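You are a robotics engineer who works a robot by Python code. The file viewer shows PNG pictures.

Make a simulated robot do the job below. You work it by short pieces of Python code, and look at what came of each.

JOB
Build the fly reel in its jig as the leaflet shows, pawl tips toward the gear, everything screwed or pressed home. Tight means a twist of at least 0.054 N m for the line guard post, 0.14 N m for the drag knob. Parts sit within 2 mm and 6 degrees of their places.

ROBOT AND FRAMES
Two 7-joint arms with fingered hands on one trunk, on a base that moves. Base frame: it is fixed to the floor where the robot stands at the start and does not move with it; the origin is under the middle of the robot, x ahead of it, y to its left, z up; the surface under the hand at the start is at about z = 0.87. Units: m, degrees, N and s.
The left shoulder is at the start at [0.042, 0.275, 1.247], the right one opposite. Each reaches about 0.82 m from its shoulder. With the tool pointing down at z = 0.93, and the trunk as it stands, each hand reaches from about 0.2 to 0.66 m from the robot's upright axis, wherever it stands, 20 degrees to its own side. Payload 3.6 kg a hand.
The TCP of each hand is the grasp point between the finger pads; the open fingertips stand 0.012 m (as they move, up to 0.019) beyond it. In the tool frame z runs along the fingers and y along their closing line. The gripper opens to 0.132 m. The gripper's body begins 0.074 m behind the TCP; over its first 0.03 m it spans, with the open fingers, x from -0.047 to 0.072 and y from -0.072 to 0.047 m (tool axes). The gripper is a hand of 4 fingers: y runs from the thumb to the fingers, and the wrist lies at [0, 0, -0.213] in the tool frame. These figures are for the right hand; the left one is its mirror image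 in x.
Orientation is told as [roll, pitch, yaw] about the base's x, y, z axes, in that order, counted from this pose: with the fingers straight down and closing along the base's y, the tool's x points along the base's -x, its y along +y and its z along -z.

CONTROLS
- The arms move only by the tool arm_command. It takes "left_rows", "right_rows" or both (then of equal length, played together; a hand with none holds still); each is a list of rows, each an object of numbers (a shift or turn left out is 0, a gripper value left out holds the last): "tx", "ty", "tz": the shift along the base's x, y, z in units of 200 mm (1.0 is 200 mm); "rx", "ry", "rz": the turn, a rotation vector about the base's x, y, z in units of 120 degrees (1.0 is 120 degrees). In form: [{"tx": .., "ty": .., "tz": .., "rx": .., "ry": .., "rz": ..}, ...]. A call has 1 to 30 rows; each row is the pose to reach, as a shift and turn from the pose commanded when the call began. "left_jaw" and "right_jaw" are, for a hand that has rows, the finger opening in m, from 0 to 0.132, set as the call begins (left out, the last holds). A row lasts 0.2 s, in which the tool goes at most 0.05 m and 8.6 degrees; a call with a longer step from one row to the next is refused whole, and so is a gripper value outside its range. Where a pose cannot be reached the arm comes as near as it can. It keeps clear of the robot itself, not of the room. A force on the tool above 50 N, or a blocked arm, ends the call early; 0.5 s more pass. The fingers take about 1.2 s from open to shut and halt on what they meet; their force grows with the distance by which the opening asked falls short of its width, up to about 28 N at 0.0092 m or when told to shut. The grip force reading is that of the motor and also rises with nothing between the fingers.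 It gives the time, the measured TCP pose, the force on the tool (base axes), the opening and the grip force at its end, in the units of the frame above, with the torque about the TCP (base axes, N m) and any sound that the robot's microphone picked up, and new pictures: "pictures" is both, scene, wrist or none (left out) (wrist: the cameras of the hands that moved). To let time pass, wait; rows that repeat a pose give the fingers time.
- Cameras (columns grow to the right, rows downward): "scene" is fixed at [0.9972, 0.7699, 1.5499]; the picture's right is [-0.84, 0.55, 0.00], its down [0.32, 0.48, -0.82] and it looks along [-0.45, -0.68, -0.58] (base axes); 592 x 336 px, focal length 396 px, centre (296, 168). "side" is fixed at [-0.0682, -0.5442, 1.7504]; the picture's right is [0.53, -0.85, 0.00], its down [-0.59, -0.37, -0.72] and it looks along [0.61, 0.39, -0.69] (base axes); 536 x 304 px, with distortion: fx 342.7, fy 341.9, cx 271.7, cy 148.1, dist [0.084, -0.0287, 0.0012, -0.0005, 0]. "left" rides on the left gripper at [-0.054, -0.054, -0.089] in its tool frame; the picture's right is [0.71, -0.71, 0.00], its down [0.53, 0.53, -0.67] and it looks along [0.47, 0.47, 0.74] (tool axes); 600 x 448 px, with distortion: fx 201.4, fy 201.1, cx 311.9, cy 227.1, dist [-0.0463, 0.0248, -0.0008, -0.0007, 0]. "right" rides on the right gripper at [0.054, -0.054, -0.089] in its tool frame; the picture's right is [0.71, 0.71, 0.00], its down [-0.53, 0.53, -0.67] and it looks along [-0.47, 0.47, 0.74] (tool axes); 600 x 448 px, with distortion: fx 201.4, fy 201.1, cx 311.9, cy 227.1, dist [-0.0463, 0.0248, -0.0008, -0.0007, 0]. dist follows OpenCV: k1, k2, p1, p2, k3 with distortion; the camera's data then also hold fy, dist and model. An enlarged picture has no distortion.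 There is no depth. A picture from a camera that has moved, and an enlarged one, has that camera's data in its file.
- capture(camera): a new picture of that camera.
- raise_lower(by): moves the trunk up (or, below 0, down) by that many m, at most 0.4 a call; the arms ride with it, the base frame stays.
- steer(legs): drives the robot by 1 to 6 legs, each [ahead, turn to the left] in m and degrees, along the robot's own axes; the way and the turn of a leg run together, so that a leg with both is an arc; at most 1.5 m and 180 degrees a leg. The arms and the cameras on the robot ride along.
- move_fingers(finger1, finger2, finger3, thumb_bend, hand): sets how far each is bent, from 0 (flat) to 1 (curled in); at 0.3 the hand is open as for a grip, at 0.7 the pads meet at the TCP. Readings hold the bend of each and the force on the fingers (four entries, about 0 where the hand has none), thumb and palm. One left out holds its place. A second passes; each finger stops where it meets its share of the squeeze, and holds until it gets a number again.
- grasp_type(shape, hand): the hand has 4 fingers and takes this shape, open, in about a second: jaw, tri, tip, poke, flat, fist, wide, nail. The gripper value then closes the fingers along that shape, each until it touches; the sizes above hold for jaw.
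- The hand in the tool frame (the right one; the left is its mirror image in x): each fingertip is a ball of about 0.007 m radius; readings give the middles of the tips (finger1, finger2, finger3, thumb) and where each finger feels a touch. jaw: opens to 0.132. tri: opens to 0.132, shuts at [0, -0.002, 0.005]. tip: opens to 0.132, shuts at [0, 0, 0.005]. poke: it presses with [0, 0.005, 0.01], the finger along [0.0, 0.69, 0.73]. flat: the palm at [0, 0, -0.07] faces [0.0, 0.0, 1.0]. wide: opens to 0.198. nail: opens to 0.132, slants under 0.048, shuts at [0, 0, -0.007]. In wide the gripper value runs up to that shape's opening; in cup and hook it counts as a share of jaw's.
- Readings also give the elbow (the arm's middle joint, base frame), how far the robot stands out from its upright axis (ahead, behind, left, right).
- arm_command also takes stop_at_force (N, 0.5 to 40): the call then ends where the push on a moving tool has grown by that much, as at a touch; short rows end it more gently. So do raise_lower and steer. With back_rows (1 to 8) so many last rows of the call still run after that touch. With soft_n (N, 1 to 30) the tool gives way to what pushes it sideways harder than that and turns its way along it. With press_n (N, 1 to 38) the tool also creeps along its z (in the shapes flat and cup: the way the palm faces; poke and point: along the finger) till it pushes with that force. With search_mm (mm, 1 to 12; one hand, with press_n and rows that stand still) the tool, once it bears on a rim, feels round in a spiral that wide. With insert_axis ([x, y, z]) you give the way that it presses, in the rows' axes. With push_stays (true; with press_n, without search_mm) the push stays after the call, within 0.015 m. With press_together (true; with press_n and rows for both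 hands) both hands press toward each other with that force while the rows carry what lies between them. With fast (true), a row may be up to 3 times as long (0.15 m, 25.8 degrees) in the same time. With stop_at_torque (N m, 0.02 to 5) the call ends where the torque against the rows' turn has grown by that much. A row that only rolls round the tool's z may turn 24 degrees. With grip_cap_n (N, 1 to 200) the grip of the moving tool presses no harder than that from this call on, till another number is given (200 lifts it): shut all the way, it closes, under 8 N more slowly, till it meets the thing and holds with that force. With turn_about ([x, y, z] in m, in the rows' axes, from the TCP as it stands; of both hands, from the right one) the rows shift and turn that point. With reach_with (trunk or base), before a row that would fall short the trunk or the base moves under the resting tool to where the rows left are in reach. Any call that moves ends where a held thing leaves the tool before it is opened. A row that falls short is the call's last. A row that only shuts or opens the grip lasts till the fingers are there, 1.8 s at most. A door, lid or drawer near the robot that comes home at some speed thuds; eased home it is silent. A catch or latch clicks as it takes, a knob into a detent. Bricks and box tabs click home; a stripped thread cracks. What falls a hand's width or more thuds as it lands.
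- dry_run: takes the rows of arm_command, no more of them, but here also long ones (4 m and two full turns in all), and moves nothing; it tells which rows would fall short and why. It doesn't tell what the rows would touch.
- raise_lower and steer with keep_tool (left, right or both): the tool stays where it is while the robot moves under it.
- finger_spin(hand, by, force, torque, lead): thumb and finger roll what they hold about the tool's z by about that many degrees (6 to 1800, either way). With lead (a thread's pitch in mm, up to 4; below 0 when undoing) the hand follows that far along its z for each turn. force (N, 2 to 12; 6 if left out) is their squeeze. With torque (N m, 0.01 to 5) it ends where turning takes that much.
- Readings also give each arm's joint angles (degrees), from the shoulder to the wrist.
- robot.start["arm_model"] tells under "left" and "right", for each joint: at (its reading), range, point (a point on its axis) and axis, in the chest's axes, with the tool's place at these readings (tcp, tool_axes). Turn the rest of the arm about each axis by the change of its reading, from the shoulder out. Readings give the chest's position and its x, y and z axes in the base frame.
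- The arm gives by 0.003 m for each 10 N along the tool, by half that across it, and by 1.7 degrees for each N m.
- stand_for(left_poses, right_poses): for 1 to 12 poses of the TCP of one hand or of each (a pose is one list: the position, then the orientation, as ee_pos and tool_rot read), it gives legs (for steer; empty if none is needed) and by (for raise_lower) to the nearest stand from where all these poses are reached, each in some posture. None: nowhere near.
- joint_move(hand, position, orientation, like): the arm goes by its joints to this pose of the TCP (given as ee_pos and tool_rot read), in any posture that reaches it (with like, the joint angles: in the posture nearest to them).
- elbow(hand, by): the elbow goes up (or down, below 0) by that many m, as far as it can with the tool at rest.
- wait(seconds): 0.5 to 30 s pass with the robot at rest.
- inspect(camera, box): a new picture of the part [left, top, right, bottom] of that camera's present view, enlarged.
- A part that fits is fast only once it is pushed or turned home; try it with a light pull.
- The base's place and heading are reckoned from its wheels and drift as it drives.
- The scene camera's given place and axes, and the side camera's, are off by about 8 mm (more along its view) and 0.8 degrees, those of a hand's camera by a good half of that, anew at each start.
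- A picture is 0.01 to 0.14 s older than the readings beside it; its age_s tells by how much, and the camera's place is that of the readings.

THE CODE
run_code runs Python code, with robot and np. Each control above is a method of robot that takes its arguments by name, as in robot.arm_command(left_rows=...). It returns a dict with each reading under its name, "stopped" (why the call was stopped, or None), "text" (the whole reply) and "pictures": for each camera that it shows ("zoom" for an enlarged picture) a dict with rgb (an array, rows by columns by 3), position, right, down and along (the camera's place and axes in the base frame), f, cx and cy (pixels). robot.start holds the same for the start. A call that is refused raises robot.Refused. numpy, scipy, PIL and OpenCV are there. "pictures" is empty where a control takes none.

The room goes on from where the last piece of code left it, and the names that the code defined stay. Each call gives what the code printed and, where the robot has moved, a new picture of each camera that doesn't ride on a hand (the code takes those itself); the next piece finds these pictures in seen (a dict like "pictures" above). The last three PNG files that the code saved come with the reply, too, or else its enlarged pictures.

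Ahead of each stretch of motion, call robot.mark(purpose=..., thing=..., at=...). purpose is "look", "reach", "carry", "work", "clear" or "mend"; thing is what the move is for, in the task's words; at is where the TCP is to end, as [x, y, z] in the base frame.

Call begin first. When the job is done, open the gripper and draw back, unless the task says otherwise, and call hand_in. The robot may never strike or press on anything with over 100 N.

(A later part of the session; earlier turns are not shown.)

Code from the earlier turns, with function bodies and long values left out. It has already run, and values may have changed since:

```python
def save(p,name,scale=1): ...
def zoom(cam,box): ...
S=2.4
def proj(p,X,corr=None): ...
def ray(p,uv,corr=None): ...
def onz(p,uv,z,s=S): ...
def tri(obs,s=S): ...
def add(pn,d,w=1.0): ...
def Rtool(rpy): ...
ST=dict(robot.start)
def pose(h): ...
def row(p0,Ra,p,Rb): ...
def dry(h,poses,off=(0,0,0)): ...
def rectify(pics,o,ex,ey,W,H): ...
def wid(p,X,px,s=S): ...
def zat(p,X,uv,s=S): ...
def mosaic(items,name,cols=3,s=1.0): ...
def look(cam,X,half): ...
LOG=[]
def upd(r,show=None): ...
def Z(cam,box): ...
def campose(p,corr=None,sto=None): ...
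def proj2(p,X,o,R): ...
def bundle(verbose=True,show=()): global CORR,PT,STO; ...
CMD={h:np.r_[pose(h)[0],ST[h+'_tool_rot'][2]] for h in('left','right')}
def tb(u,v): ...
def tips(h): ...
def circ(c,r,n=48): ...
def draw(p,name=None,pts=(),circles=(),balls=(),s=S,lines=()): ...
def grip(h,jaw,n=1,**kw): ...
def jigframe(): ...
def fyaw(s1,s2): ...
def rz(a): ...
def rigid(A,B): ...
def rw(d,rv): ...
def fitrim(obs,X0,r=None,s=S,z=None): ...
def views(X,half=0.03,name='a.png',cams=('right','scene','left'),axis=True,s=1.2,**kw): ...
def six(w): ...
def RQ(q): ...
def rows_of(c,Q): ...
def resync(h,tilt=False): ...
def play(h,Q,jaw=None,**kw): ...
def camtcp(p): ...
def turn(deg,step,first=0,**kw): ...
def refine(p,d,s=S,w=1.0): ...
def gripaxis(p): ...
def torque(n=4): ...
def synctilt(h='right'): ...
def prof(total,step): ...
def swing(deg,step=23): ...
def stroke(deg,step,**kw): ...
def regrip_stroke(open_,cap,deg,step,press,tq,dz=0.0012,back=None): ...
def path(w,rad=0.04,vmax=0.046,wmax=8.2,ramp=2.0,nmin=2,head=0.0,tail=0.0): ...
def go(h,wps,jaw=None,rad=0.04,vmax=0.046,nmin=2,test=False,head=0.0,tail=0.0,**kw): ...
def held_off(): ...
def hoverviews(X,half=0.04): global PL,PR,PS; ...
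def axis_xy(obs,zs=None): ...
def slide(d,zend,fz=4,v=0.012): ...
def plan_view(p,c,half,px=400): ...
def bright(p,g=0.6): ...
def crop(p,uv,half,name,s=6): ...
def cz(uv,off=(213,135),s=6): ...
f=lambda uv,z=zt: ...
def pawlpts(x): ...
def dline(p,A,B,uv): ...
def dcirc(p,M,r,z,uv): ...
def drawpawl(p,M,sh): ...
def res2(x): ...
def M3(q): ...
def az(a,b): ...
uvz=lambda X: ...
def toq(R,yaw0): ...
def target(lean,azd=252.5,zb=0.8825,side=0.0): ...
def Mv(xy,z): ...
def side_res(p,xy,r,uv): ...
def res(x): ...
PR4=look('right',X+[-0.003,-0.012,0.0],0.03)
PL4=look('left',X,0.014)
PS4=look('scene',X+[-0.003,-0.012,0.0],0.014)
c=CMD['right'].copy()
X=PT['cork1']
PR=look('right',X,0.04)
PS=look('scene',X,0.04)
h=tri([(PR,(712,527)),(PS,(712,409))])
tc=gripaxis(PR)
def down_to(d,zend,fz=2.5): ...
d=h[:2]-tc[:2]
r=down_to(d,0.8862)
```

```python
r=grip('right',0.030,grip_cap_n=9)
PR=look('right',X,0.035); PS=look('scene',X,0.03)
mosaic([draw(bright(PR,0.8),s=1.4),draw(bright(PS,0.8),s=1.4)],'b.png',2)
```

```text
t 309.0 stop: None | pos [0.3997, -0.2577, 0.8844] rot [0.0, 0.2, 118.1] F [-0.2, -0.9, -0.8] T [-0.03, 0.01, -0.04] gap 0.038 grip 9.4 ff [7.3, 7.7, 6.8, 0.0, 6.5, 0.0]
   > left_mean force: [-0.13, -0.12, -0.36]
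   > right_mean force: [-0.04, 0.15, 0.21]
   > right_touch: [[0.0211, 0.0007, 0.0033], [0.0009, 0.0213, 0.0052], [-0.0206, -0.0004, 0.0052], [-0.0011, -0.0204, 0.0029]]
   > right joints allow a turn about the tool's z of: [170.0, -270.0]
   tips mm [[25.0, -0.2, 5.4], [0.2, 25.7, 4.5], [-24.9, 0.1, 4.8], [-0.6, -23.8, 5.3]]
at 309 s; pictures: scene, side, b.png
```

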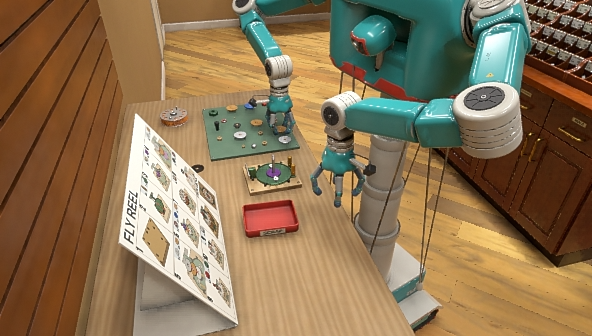

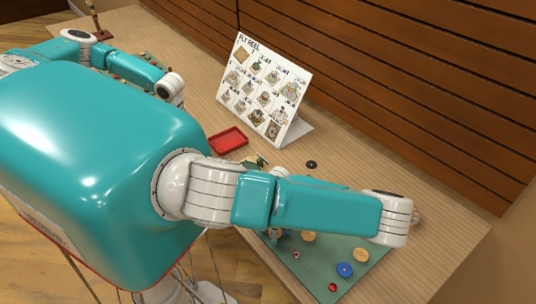

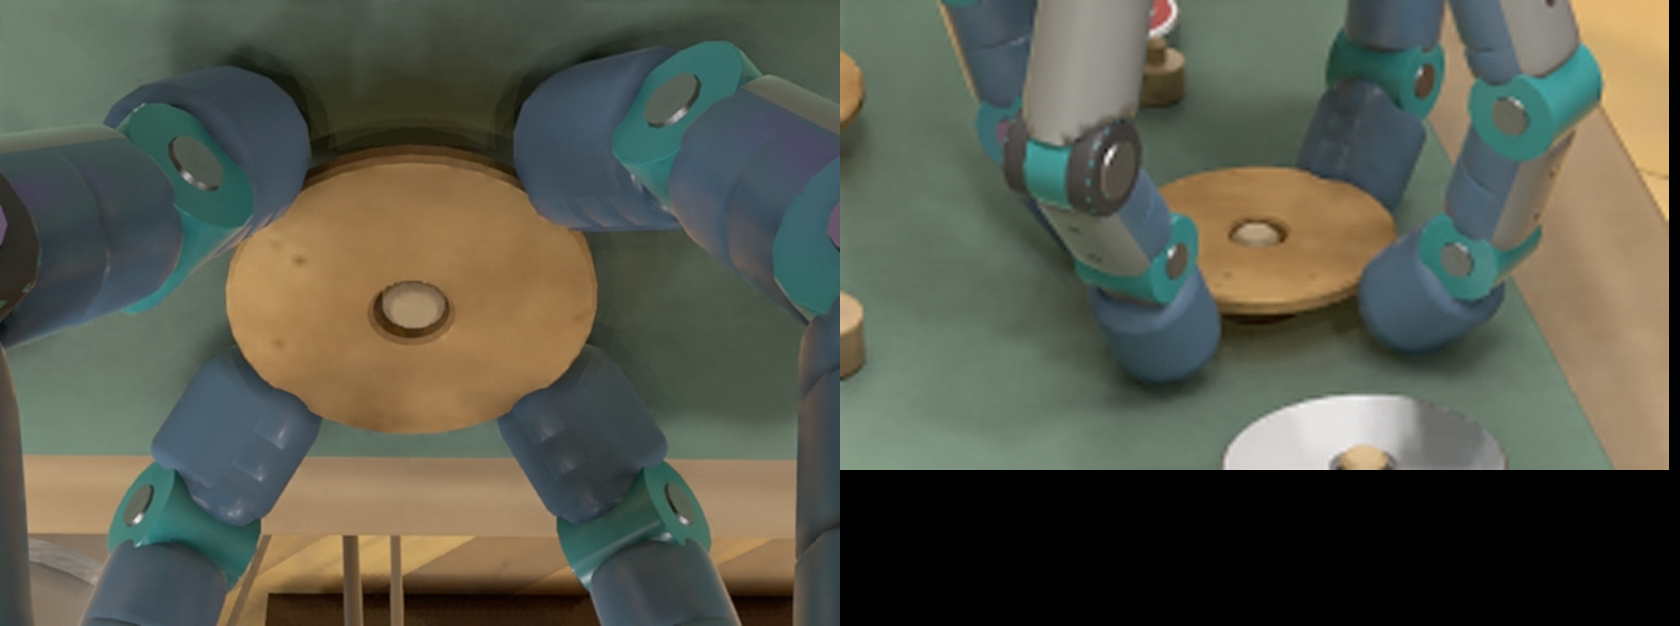

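```python
SPX=np.array([0.5460,-0.0503])
def carry(thing,zhov=0.954,yaw=118,zend=0.892,off=(0,0),zc=0.974):
    robot.mark(purpose='carry',thing=thing,at=[SPX[0],SPX[1],zend])
    c=CMD['right'].copy(); T=SPX+off; u=T-c[:2]; u/=np.linalg.norm(u)
    r=go('right',[[c[0],c[1],c[2]+0.03,c[3]],[*(c[:2]+u*0.05),zc-0.004,c[3]+(yaw-c[3])*0.2],[*(T-u*0.012),zc,yaw],[*T,zhov,yaw]],rad=0.02,head=0.004,tail=0.003)
    print(r['right_fingertips'])
    hoverviews(np.r_[SPX,zhov-0.007]); return r
r=carry('cork washer')
```

```text
t 309.7 stop: stopped in row 2 (right hand): the held thing left the tool; the commanded pose is now the measured one | pos [0.4002, -0.2568, 0.8827] rot [0.0, 0.2, 118.1] F [-0.2, 0.0, 0.9] T [-0.03, -0.04, 0.02] gap 0.0264 grip 8.9 ff [0.3, 0.3, 0.3, 0.0, 0.1, 0.1]
   > right_touch: [[0.0074, -0.0003, 0.0048], -, [-0.0085, -0.0003, 0.0042], -]
   > right joints allow a turn about the tool's z of: [170.0, -270.0]
   > stopped in row 2 (right hand): the held thing left the tool; the commanded pose is now the measured one
   meas-cmd mm [0. 0. 0.] q [46.4, 61.3, -88.5, 128.7, -131.1, 70.1, 56.9]
[[0.0135, -0.0004, 0.0023], [0.0001, 0.0124, 0.0014], [-0.0136, -0.0004, 0.0014], [0.0002, -0.0157, 0.0029]]
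Traceback (most recent call last):
  File "code68", line 36, in hoverviews
    PR=look('right',X-[0,0,0.012],half*1.3); PS=look('scene',X-[0,0,0.008],half); PL=look('left',X-[0,0,0.02],half*1.3)
  File "code13", line 25, in look
    return Z(cam,[float(round(v,1)) for v in b])
  File "code17", line 5, in Z
    p=dict(zoom(cam,box)); p['cam']=cam
           ~~~~^^^^^^^^^
  File "code2", line 3, in zoom
    return robot.inspect(camera=cam,box=list(box))['pictures']['zoom']
           ~~~~~~~~~~~~~^^^^^^^^^^^^^^^^^^^^^^^^^^
Refused: -162043.9 is not a number from 0 to 600
at 310 s; pictures: scene, side
```

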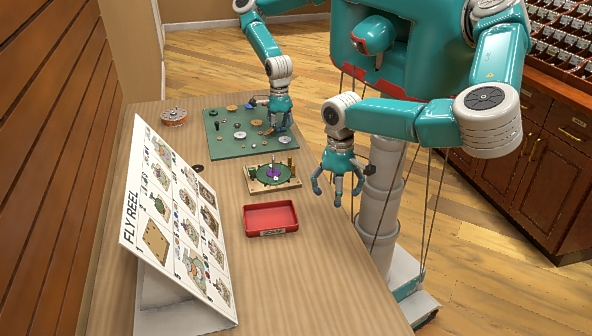

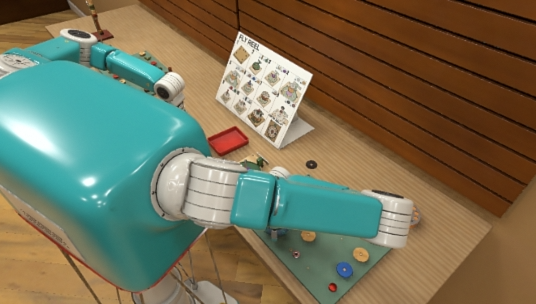

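```python
print(LOG[-1])
PR=look('right',X,0.045); PS=look('scene',X+[0,0,0.005],0.04)
save(bright(PR,0.8),'a.png',S); save(bright(PS,0.8),'b.png',S)
```

```text
time: 309.7
left_ee_pos: [0.5048, 0.183, 0.9511]
left_tool_rot: [0.1, -0.3, 144.8]
left_contact_force: [-0.1, 0.2, -0.1]
left_ft_torque: [0.0, -0.02, 0.03]
left_finger_gap: 0.0694
left_finger_force: 0.0
left_shape: jaw
left_bend: [0.49, 0.49, 0.49, 0.49]
left_finger forces: [0.1, 0.1, 0.1, 0.1, 0.0, 0.0]
left_fingertips: [[-0.0405, -0.0008, 0.0052], [-0.0002, 0.0406, 0.0056], [0.0408, -0.0003, 0.0053], [-0.0001, -0.0408, 0.0048]]
left_joint angles: [62.2, 49.7, -81.3, 115.3, -110.9, 76.9, 134.8]
left_elbow: [0.4275, 0.4494, 1.2398]
right_ee_pos: [0.4002, -0.2568, 0.8827]
right_tool_rot: [0.0, 0.2, 118.1]
right_contact_force: [-0.2, 0.0, 0.9]
right_ft_torque: [-0.03, -0.04, 0.02]
right_finger_gap: 0.0264
right_finger_force: 8.9
right_shape: jaw
right_bend: [0.68, 0.68, 0.68, 0.62]
right_finger forces: [0.3, 0.3, 0.3, 0.0, 0.1, 0.1]
right_fingertips: [[0.0135, -0.0004, 0.0023], [0.0001, 0.0124, 0.0014], [-0.0136, -0.0004, 0.0014], [0.0002, -0.0157, 0.0029]]
right_touch: [[0.0074, -0.0003, 0.0048], -, [-0.0085, -0.0003, 0.0042], -]
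right_joint angles: [46.4, 61.3, -88.5, 128.7, -131.1, 70.1, 56.9]
right_elbow: [0.3498, -0.5167, 1.2158]
right joints allow a turn about the tool's z of: [170.0, -270.0]
trunk travel left (down, up): [-0.587, 0.089]
robot x, y, heading: [0.1386, 0.0019, -0.1]
stands out: [0.422, 0.261, 0.519, 0.587]
chest position: [0.1438, -0.0007, 1.3101]
chest axes: [[1.0, -0.002, -0.0027], [0.002, 1.0, 0.0002], [0.0027, -0.0002, 1.0]]
stopped in row 2 (right hand): the held thing left the tool; the commanded pose is now the measured one
at 310 s; pictures: a.png, b.png
```

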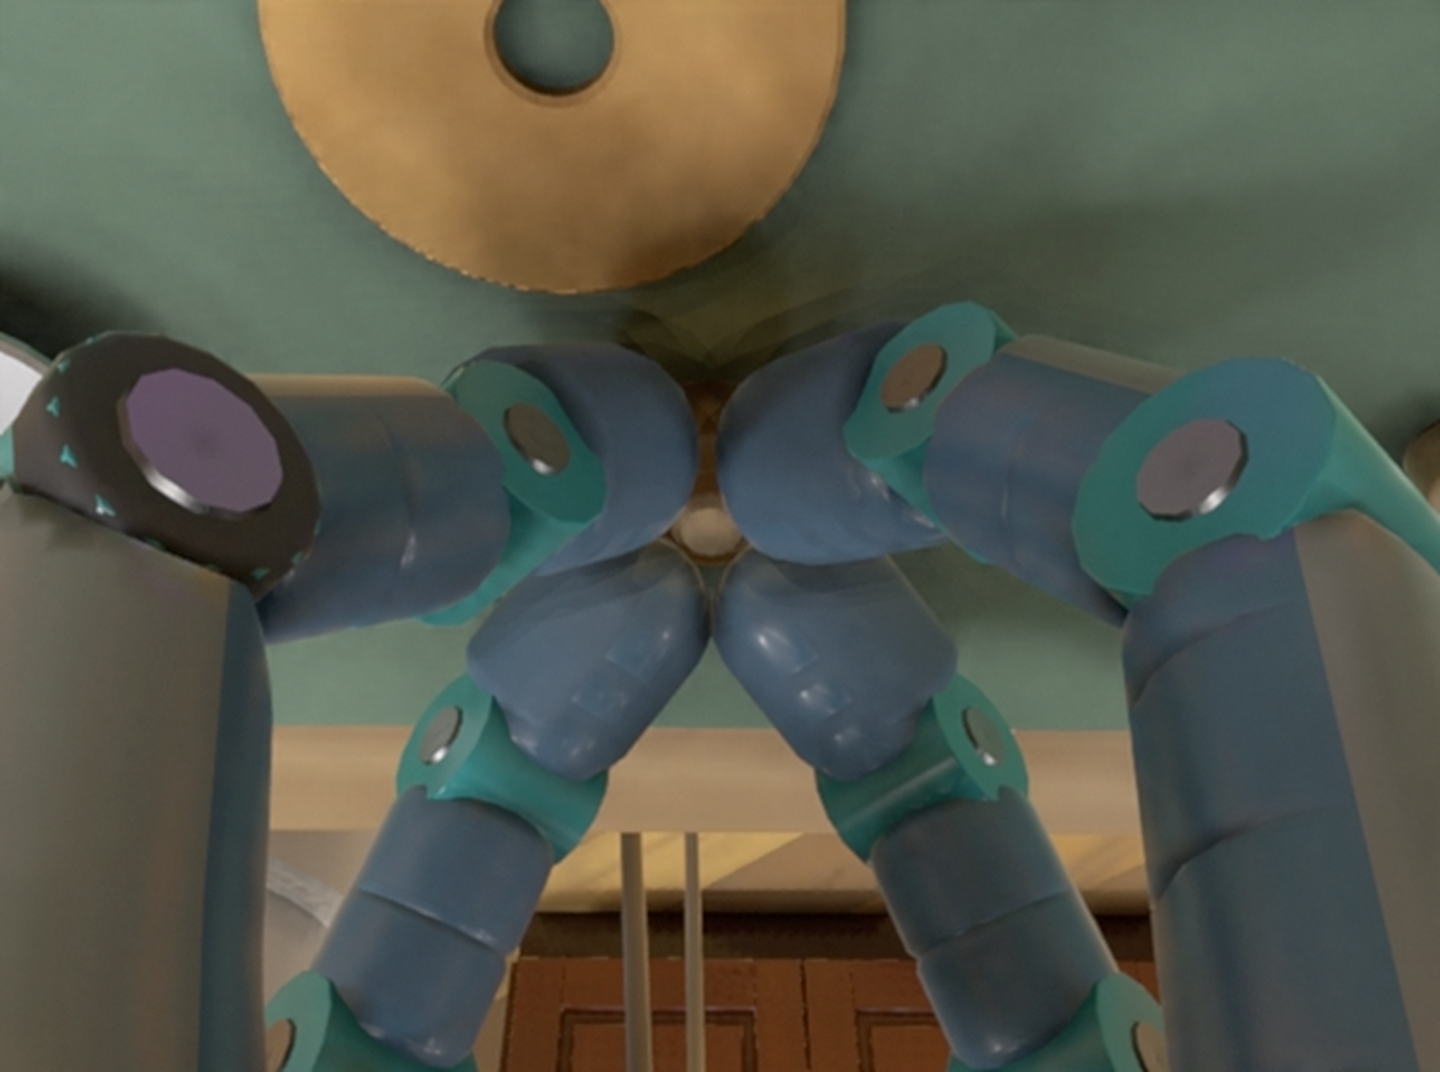

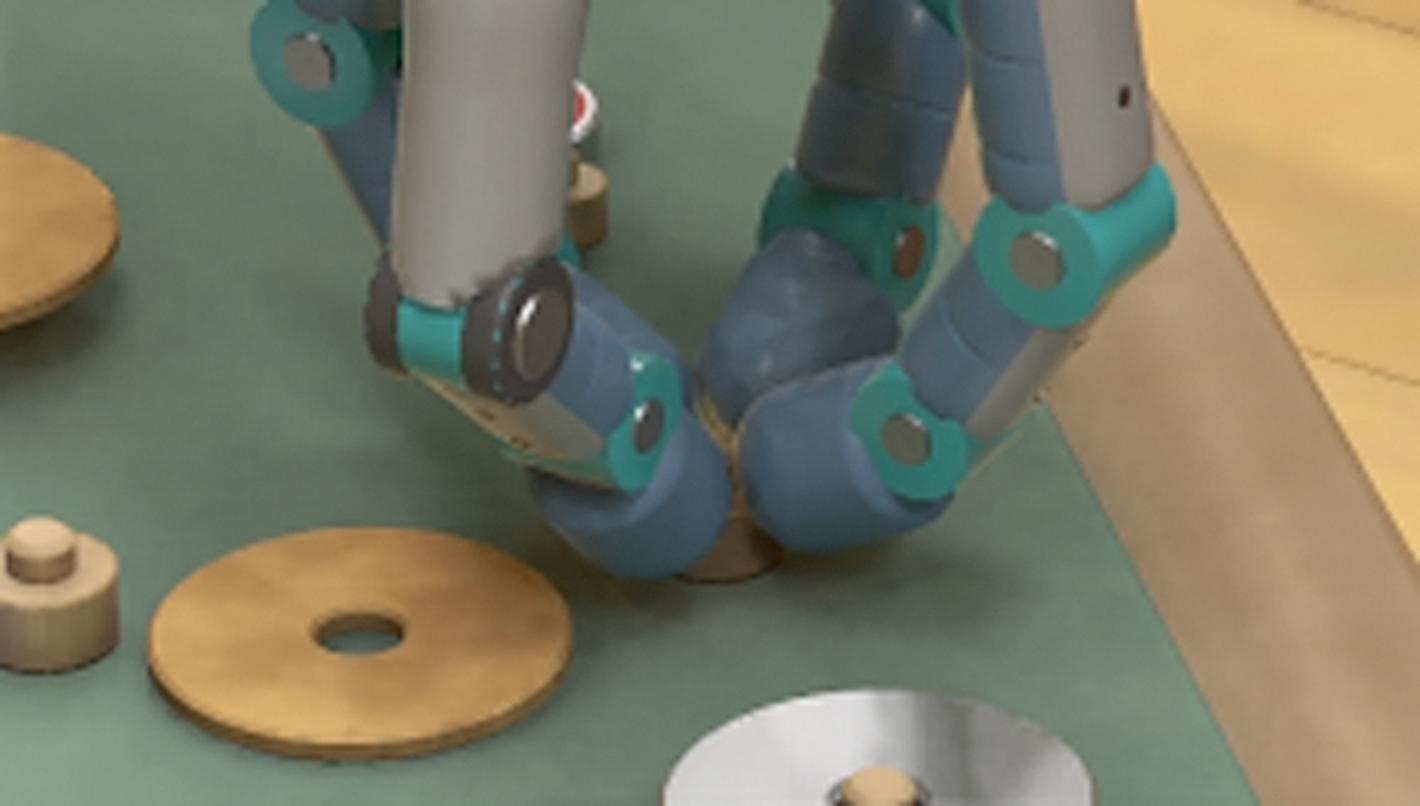

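```python
CK=tri([(PR,(553,38)),(PS,(359,633))]); print(CK,onz(PR,(553,38),0.8727),onz(PS,(359,633),0.8727))
robot.mark(purpose='mend',thing='cork washer',at=[CK[0],CK[1],0.875])
c=CMD['right'].copy()
r=go('right',[[c[0],c[1],0.905,118],[CK[0],CK[1],0.93,120]],head=0.005,rad=0.02,grip_cap_n=200)
r=upd(robot.grasp_type(shape='nail',hand='right'),'right'); print(r['right_fingertips'])
r=grip('right',0.048,n=3,grip_cap_n=200)
PR=look('right',np.r_[CK[:2],0.915],0.05); PS=look('scene',np.r_[CK[:2],0.93],0.075)
save(bright(PR,0.8),'a.png',S); save(bright(PS,0.8),'b.png',S)
```

```text
[ 0.4405 -0.2583  0.8726] [ 0.4409 -0.2585  0.8727] [ 0.4401 -0.2583  0.8727]
t 311.5 stop: None | pos [0.4382, -0.2596, 0.9298] rot [0.0, -0.1, 119.6] F [-1.1, -0.1, -0.1] T [0.0, 0.01, 0.0] gap 0.0304 grip 0.1 ff [0.1, 0.1, 0.0, 0.0, 0.1, 0.0]
   > right joints allow a turn about the tool's z of: [160.0, -260.0]
   meas-cmd mm [-2.3 -1.3 -0.2] q [53.3, 64.1, -83.9, 128.4, -119.7, 71.9, 50.3]
t 312.4 stop: None | pos [0.44, -0.2599, 0.9292] rot [0.0, -0.1, 119.6] F [0.2, 0.2, -0.3] T [0.01, 0.02, 0.01] gap 0.1227 grip 0.0 ff [0.1, 0.0, 0.0, 0.0, 0.0, 0.0]
[[0.0888, 0.0004, -0.0041], [0.0004, 0.0701, 0.006], [-0.0902, -0.0001, -0.0037], [0.0, -0.0693, 0.0062]]
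t 314.9 stop: None | pos [0.44, -0.26, 0.9291] rot [0.0, -0.1, 119.6] F [-0.6, 0.8, 0.6] T [-0.01, 0.02, 0.01] gap 0.0484 grip 0.0 ff [0.0, 0.1, 0.0, 0.1, 0.0, 0.0]
   > left_mean force: [-0.01, -0.09, 0.15]
   > right_mean force: [0.06, 0.06, 0.02]
   > right joints allow a turn about the tool's z of: [160.0, -260.0]
   tips mm [[92.4, -1.0, -6.9], [0.0, 29.9, -7.1], [-96.8, -0.3, -9.8], [0.3, -30.0, -6.7]]
at 315 s; pictures: scene, side, a.png, b.png
```

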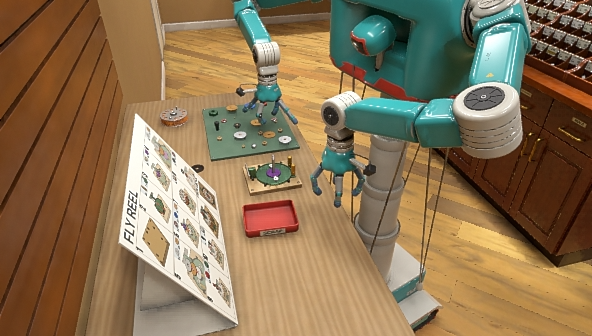

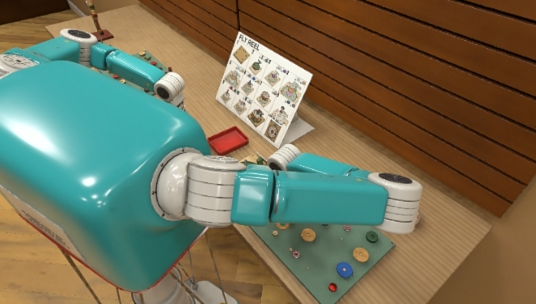

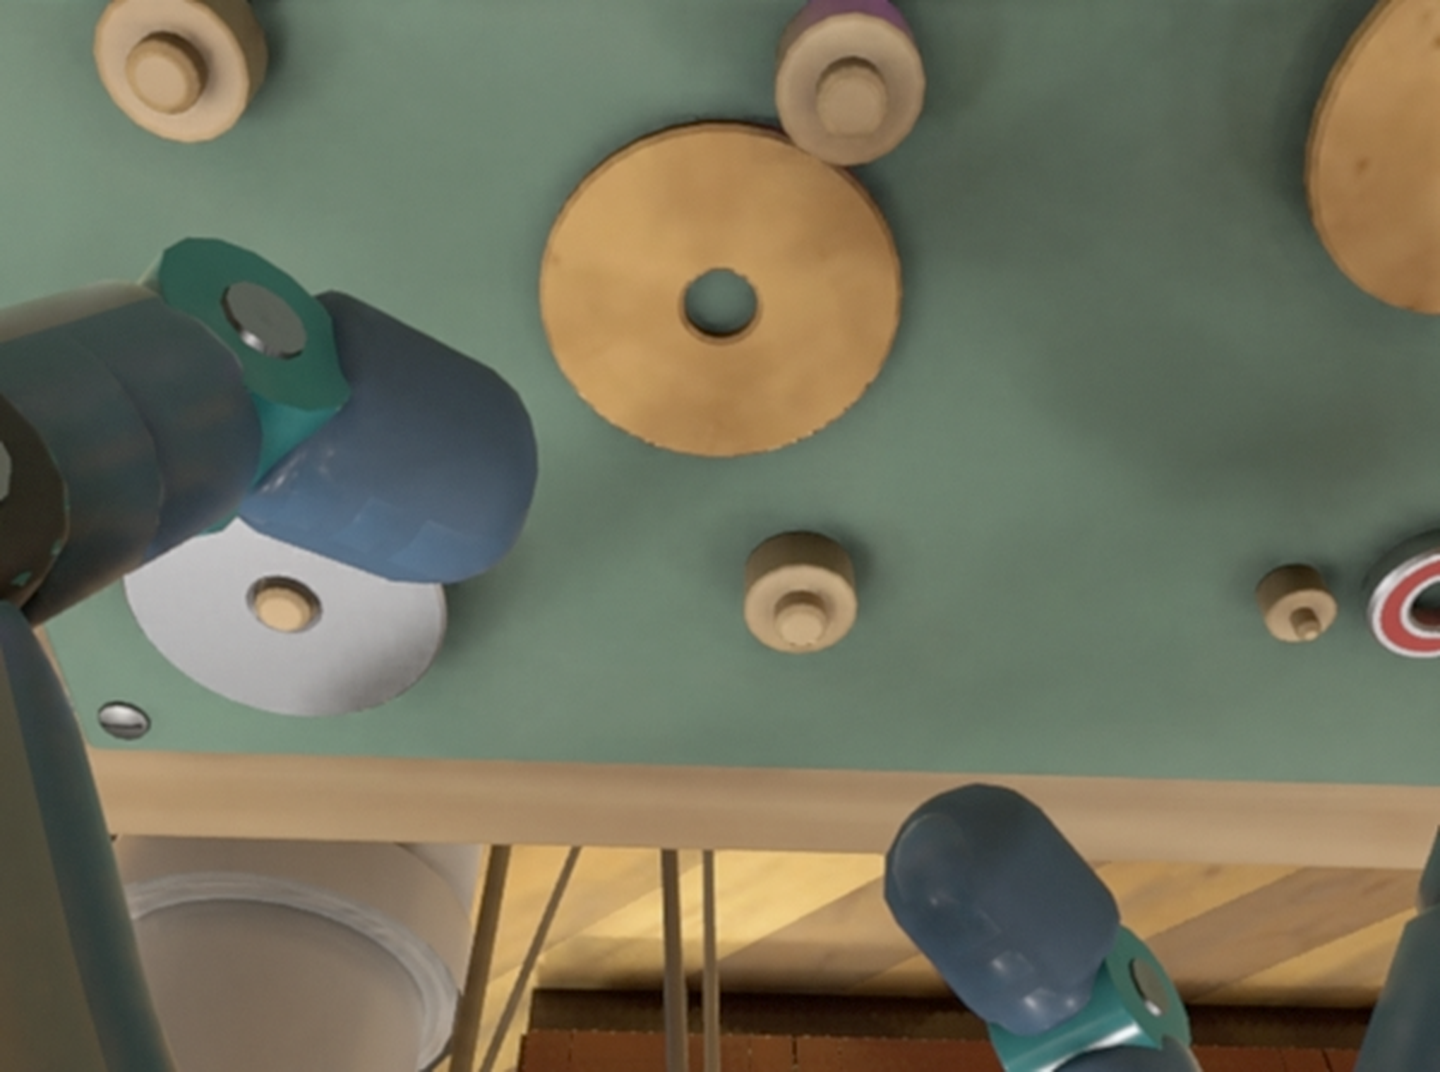

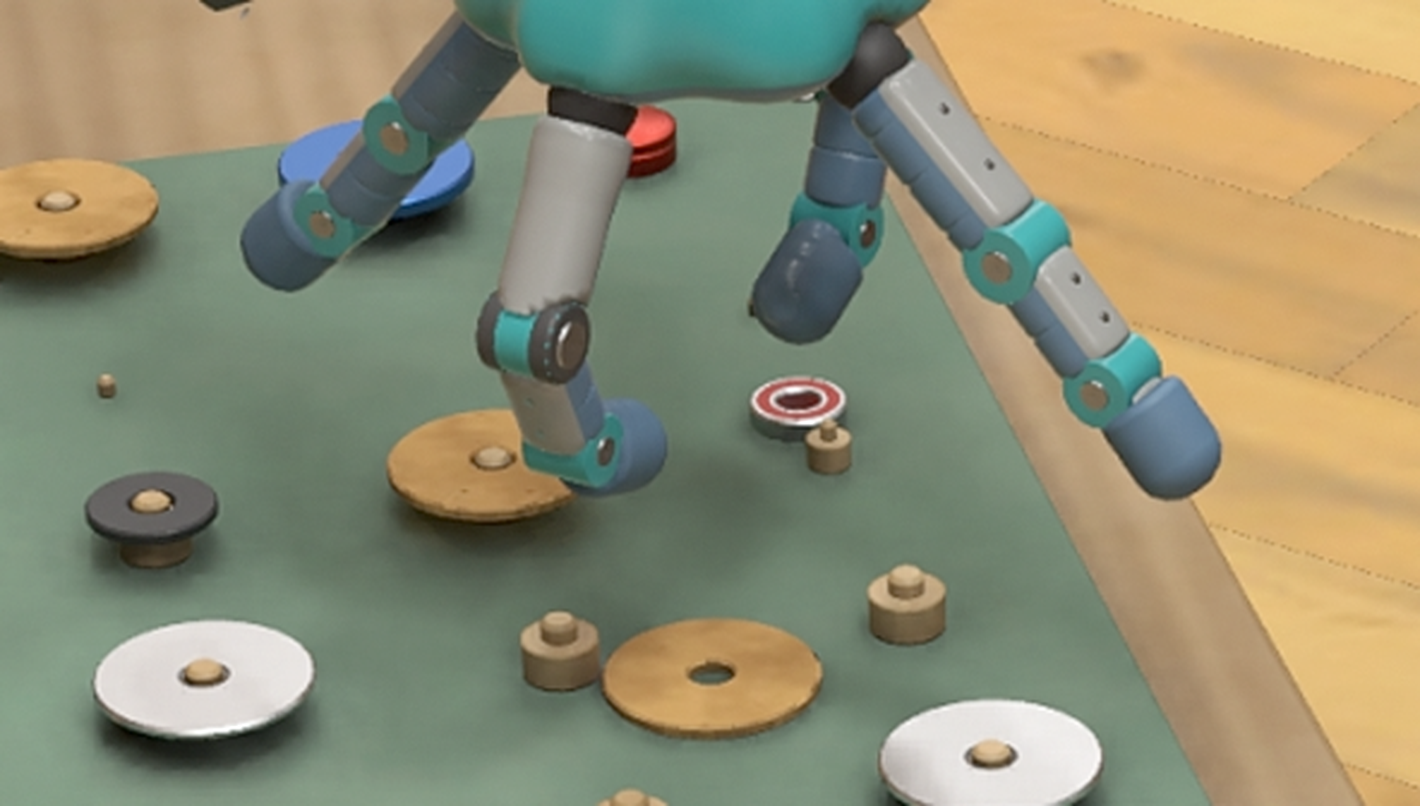

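```python
tc=gripaxis(PR); Ra=pose('right')[1]
tl=lambda Y:((Y-tc)@Ra*1000).round(1)
print('thumb distal joint',tl(tri([(PS,(605,452)),(PR,(265,319))])))
def onplane(p,uv,n,X0):
    o,d=ray(p,np.array(uv)/S); return o+d*((X0-o)@n)/(d@n)
print('thumb middle joint',tl(onplane(PS,(567,340),Ra[:,0],tc-Ra[:,0]*0.008)))
for uv in ((1094,395),(996,267)): print('spare',tl(onplane(PS,uv,Ra[:,1],tc-Ra[:,1]*0.0065)))
print(ST['right_fingertips'])
PZ=look('right',tc+Ra@np.array([0,-0.03,-0.005]),0.018); PZ2=look('right',tc+Ra@np.array([0,0.03,-0.005]),0.018); PZ3=look('scene',tc+Ra@np.array([0,0.0,-0.005]),0.03); PZ4=look('side',tc,0.06)
mosaic([draw(bright(p,0.7),s=1.4) for p in (PZ,PZ2,PZ3,PZ4)],'a.png',2)
```

```text
thumb distal joint [ -1.  -44.2  -6.3]
thumb middle joint [ -8.  -58.9 -39.9]
spare [-85.2  -6.5 -23.4]
spare [-65.5  -6.5 -44.2]
[[0.0924, -0.001, -0.0069], [0.0, 0.0299, -0.0071], [-0.0968, -0.0003, -0.0098], [0.0003, -0.03, -0.0067]]
at 315 s; pictures: a.png
```

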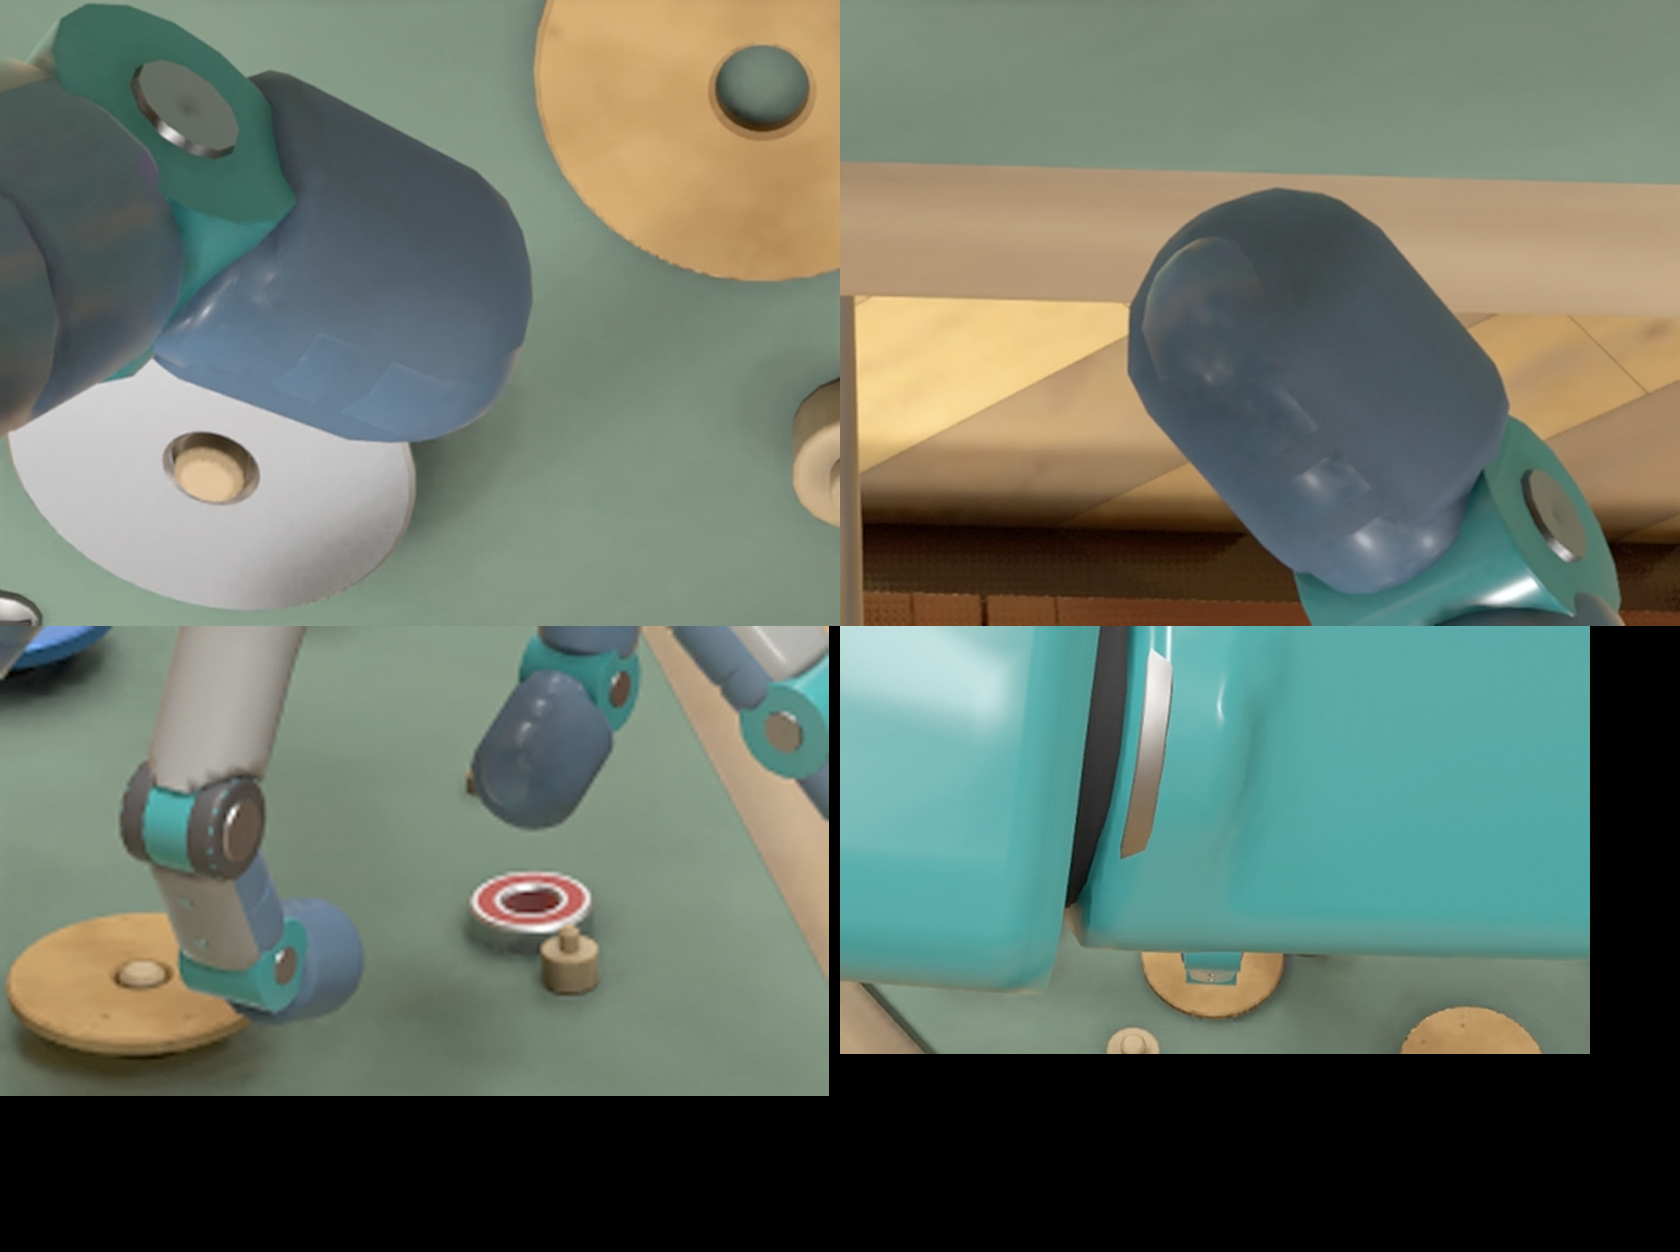

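```python
ck=onz(PR,(721,305),0.8726); print(ck,tc,onz(PR,(163,73),0.8815))
d=ck[:2]-tc[:2]; c=CMD['right'].copy(); T=pose('right')[0][:2]+d; print(d,T)
r=go('right',[[T[0],T[1],0.905,134],[T[0],T[1],0.8835,134]],rad=0.02,tail=0.003)
print(r['right_fingertips'])
PR=look('right',np.r_[CK[:2],0.875],0.05); PS=look('scene',np.r_[CK[:2],0.88],0.05)
save(bright(PR,0.8),'a.png',S); save(bright(PS,0.8),'b.png',S)
```

```text
[ 0.4425 -0.2589  0.8726] [ 0.4398 -0.2599  0.9312] [ 0.4855 -0.2141  0.8815]
[0.0026 0.0011] [ 0.4426 -0.2589]
t 316.5 stop: None | pos [0.4424, -0.2605, 0.884] rot [0.2, -0.1, 133.7] F [-0.9, 0.1, -0.5] T [0.01, -0.02, -0.07] gap 0.0482 grip 0.1 ff [0.1, 0.0, 0.0, 0.0, 0.0, 0.0]
   > right joints allow a turn about the tool's z of: [190.0, -250.0]
   meas-cmd mm [-0.2 -1.6  0.5] q [51.7, 60.2, -89.1, 121.7, -124.1, 66.7, 36.0]
[[0.0924, -0.001, -0.0069], [0.0, 0.0299, -0.0071], [-0.0968, -0.0003, -0.0098], [-0.0005, -0.0308, -0.0068]]
at 317 s; pictures: scene, side, a.png, b.png
```

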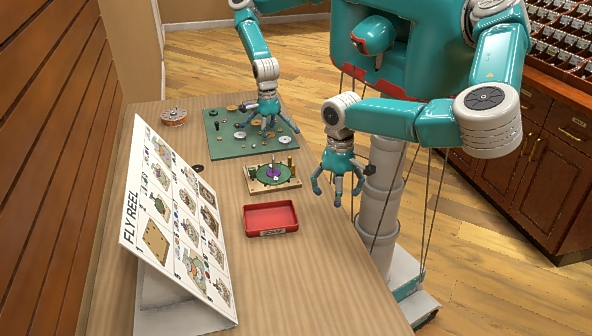

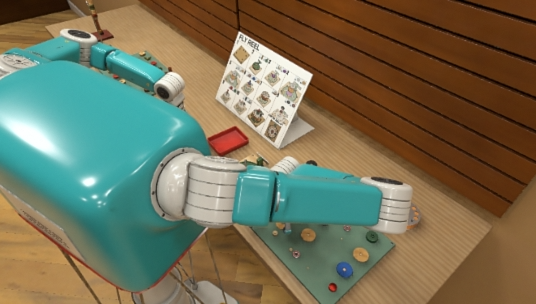

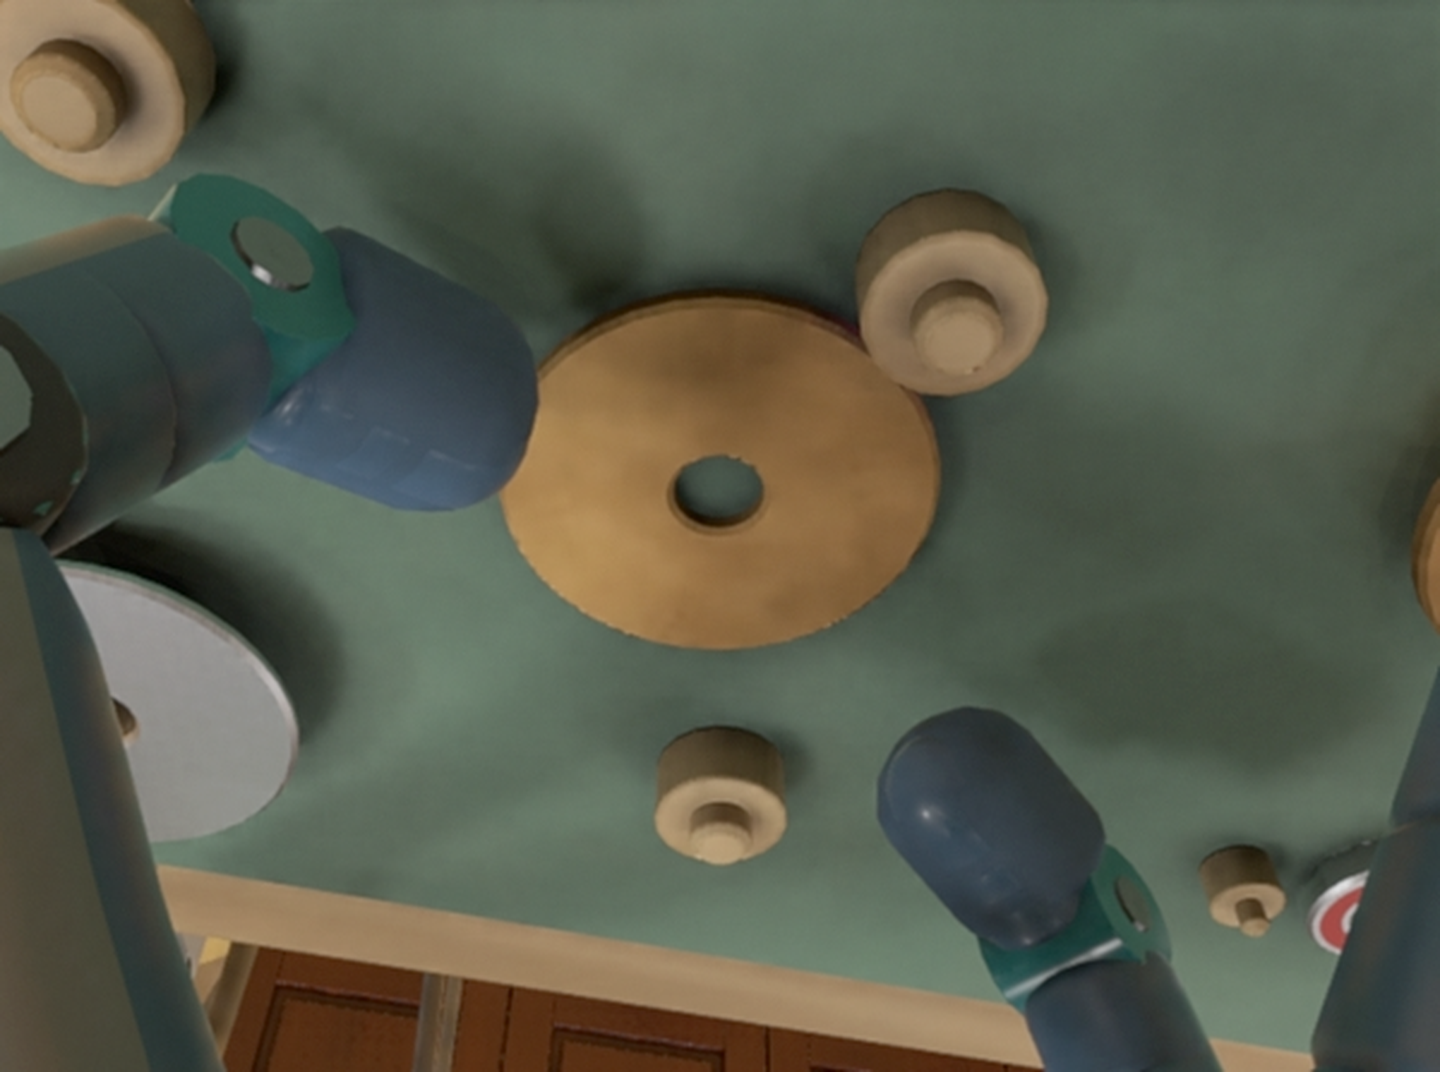

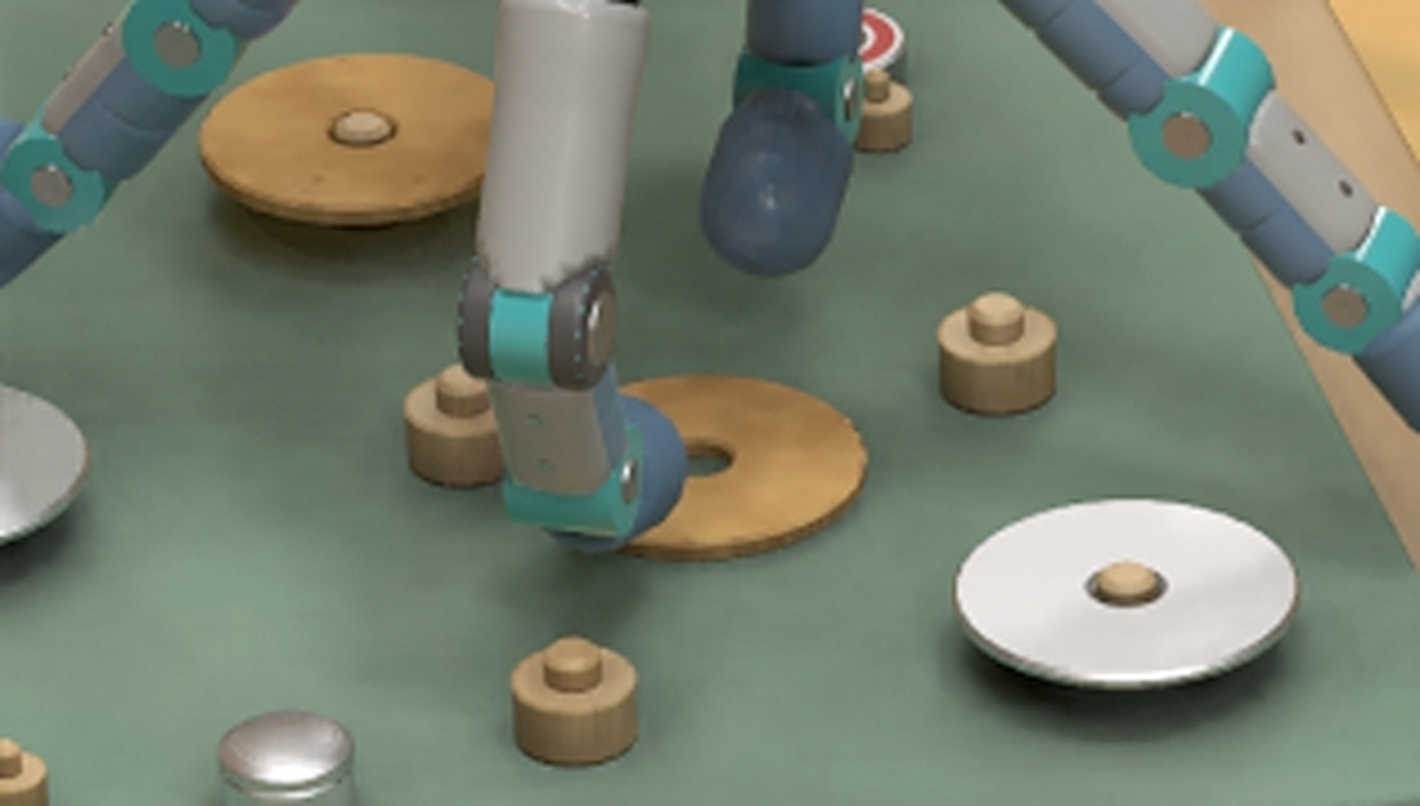

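```python
ck=onz(PR,(717,494),0.8726); tc=gripaxis(PR); 
pg=onz(PR,(957,338),0.8815); pa=onz(PR,(719,846),0.8815)
print(ck,tc,pg-PT['gear'],pa-PT['cork1'], tri([(PR,(717,494)),(PS,(703,458))]))
d=ck[:2]-tc[:2]; print('d',d)
c=CMD['right'].copy(); c[:2]+=d+(pose('right')[0][:2]-c[:2])*0.5
r=play('right',np.array([np.r_[c[:2],z,c[3:]] for z in (0.882,0.8795,0.8775,0.8765)]),stop_at_force=3)
r=upd(robot.arm_command(right_rows=[{'tx':0.0}]*4,press_n=3),'right'); resync('right')
print(r['right_fingertips'])
PR=look('right',np.r_[CK[:2],0.875],0.04); PS=look('scene',np.r_[CK[:2],0.88],0.04)
print(gripaxis(PR))
save(bright(PR,0.8),'a.png',S); save(bright(PS,0.8),'b.png',1.6)
```

```text
[ 0.4437 -0.2582  0.8726] [ 0.4425 -0.2598  0.8836] [ 0.0014  0.0012 -0.0002] [0.0017 0.0009 0.0002] [ 0.4425 -0.2582  0.8723]
d [0.0012 0.0016]
t 317.6 stop: None | pos [0.4439, -0.2586, 0.8778] rot [0.2, -0.1, 133.6] F [1.1, 0.6, 0.2] T [-0.01, -0.02, -0.01] gap 0.0482 grip 0.0 ff [0.0, 0.0, 0.1, 0.1, 0.0, 0.0]
   > right joints allow a turn about the tool's z of: [190.0, -250.0]
   meas-cmd mm [ 0.2 -0.5  1.3] q [51.2, 59.3, -89.2, 120.4, -124.7, 66.3, 35.8]
t 318.9 stop: None | pos [0.4434, -0.2583, 0.8726] rot [0.2, -0.1, 133.7] F [-0.5, -0.3, -0.7] T [-0.02, -0.01, -0.01] gap 0.0482 grip 0.0 ff [0.0, 0.0, 0.0, 0.0, 0.1, 0.1]
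   > left_mean force: [0.49, 0.07, -0.23]
   > right_mean force: [0.15, 0.0, -0.01]
   > right joints allow a turn about the tool's z of: [190.0, -250.0]
[[0.0924, -0.001, -0.0069], [0.0, 0.0299, -0.0071], [-0.0968, -0.0003, -0.0098], [-0.0005, -0.0308, -0.0068]]
[ 0.444  -0.2589  0.8726]
at 319 s; pictures: scene, side, a.png, b.png
```

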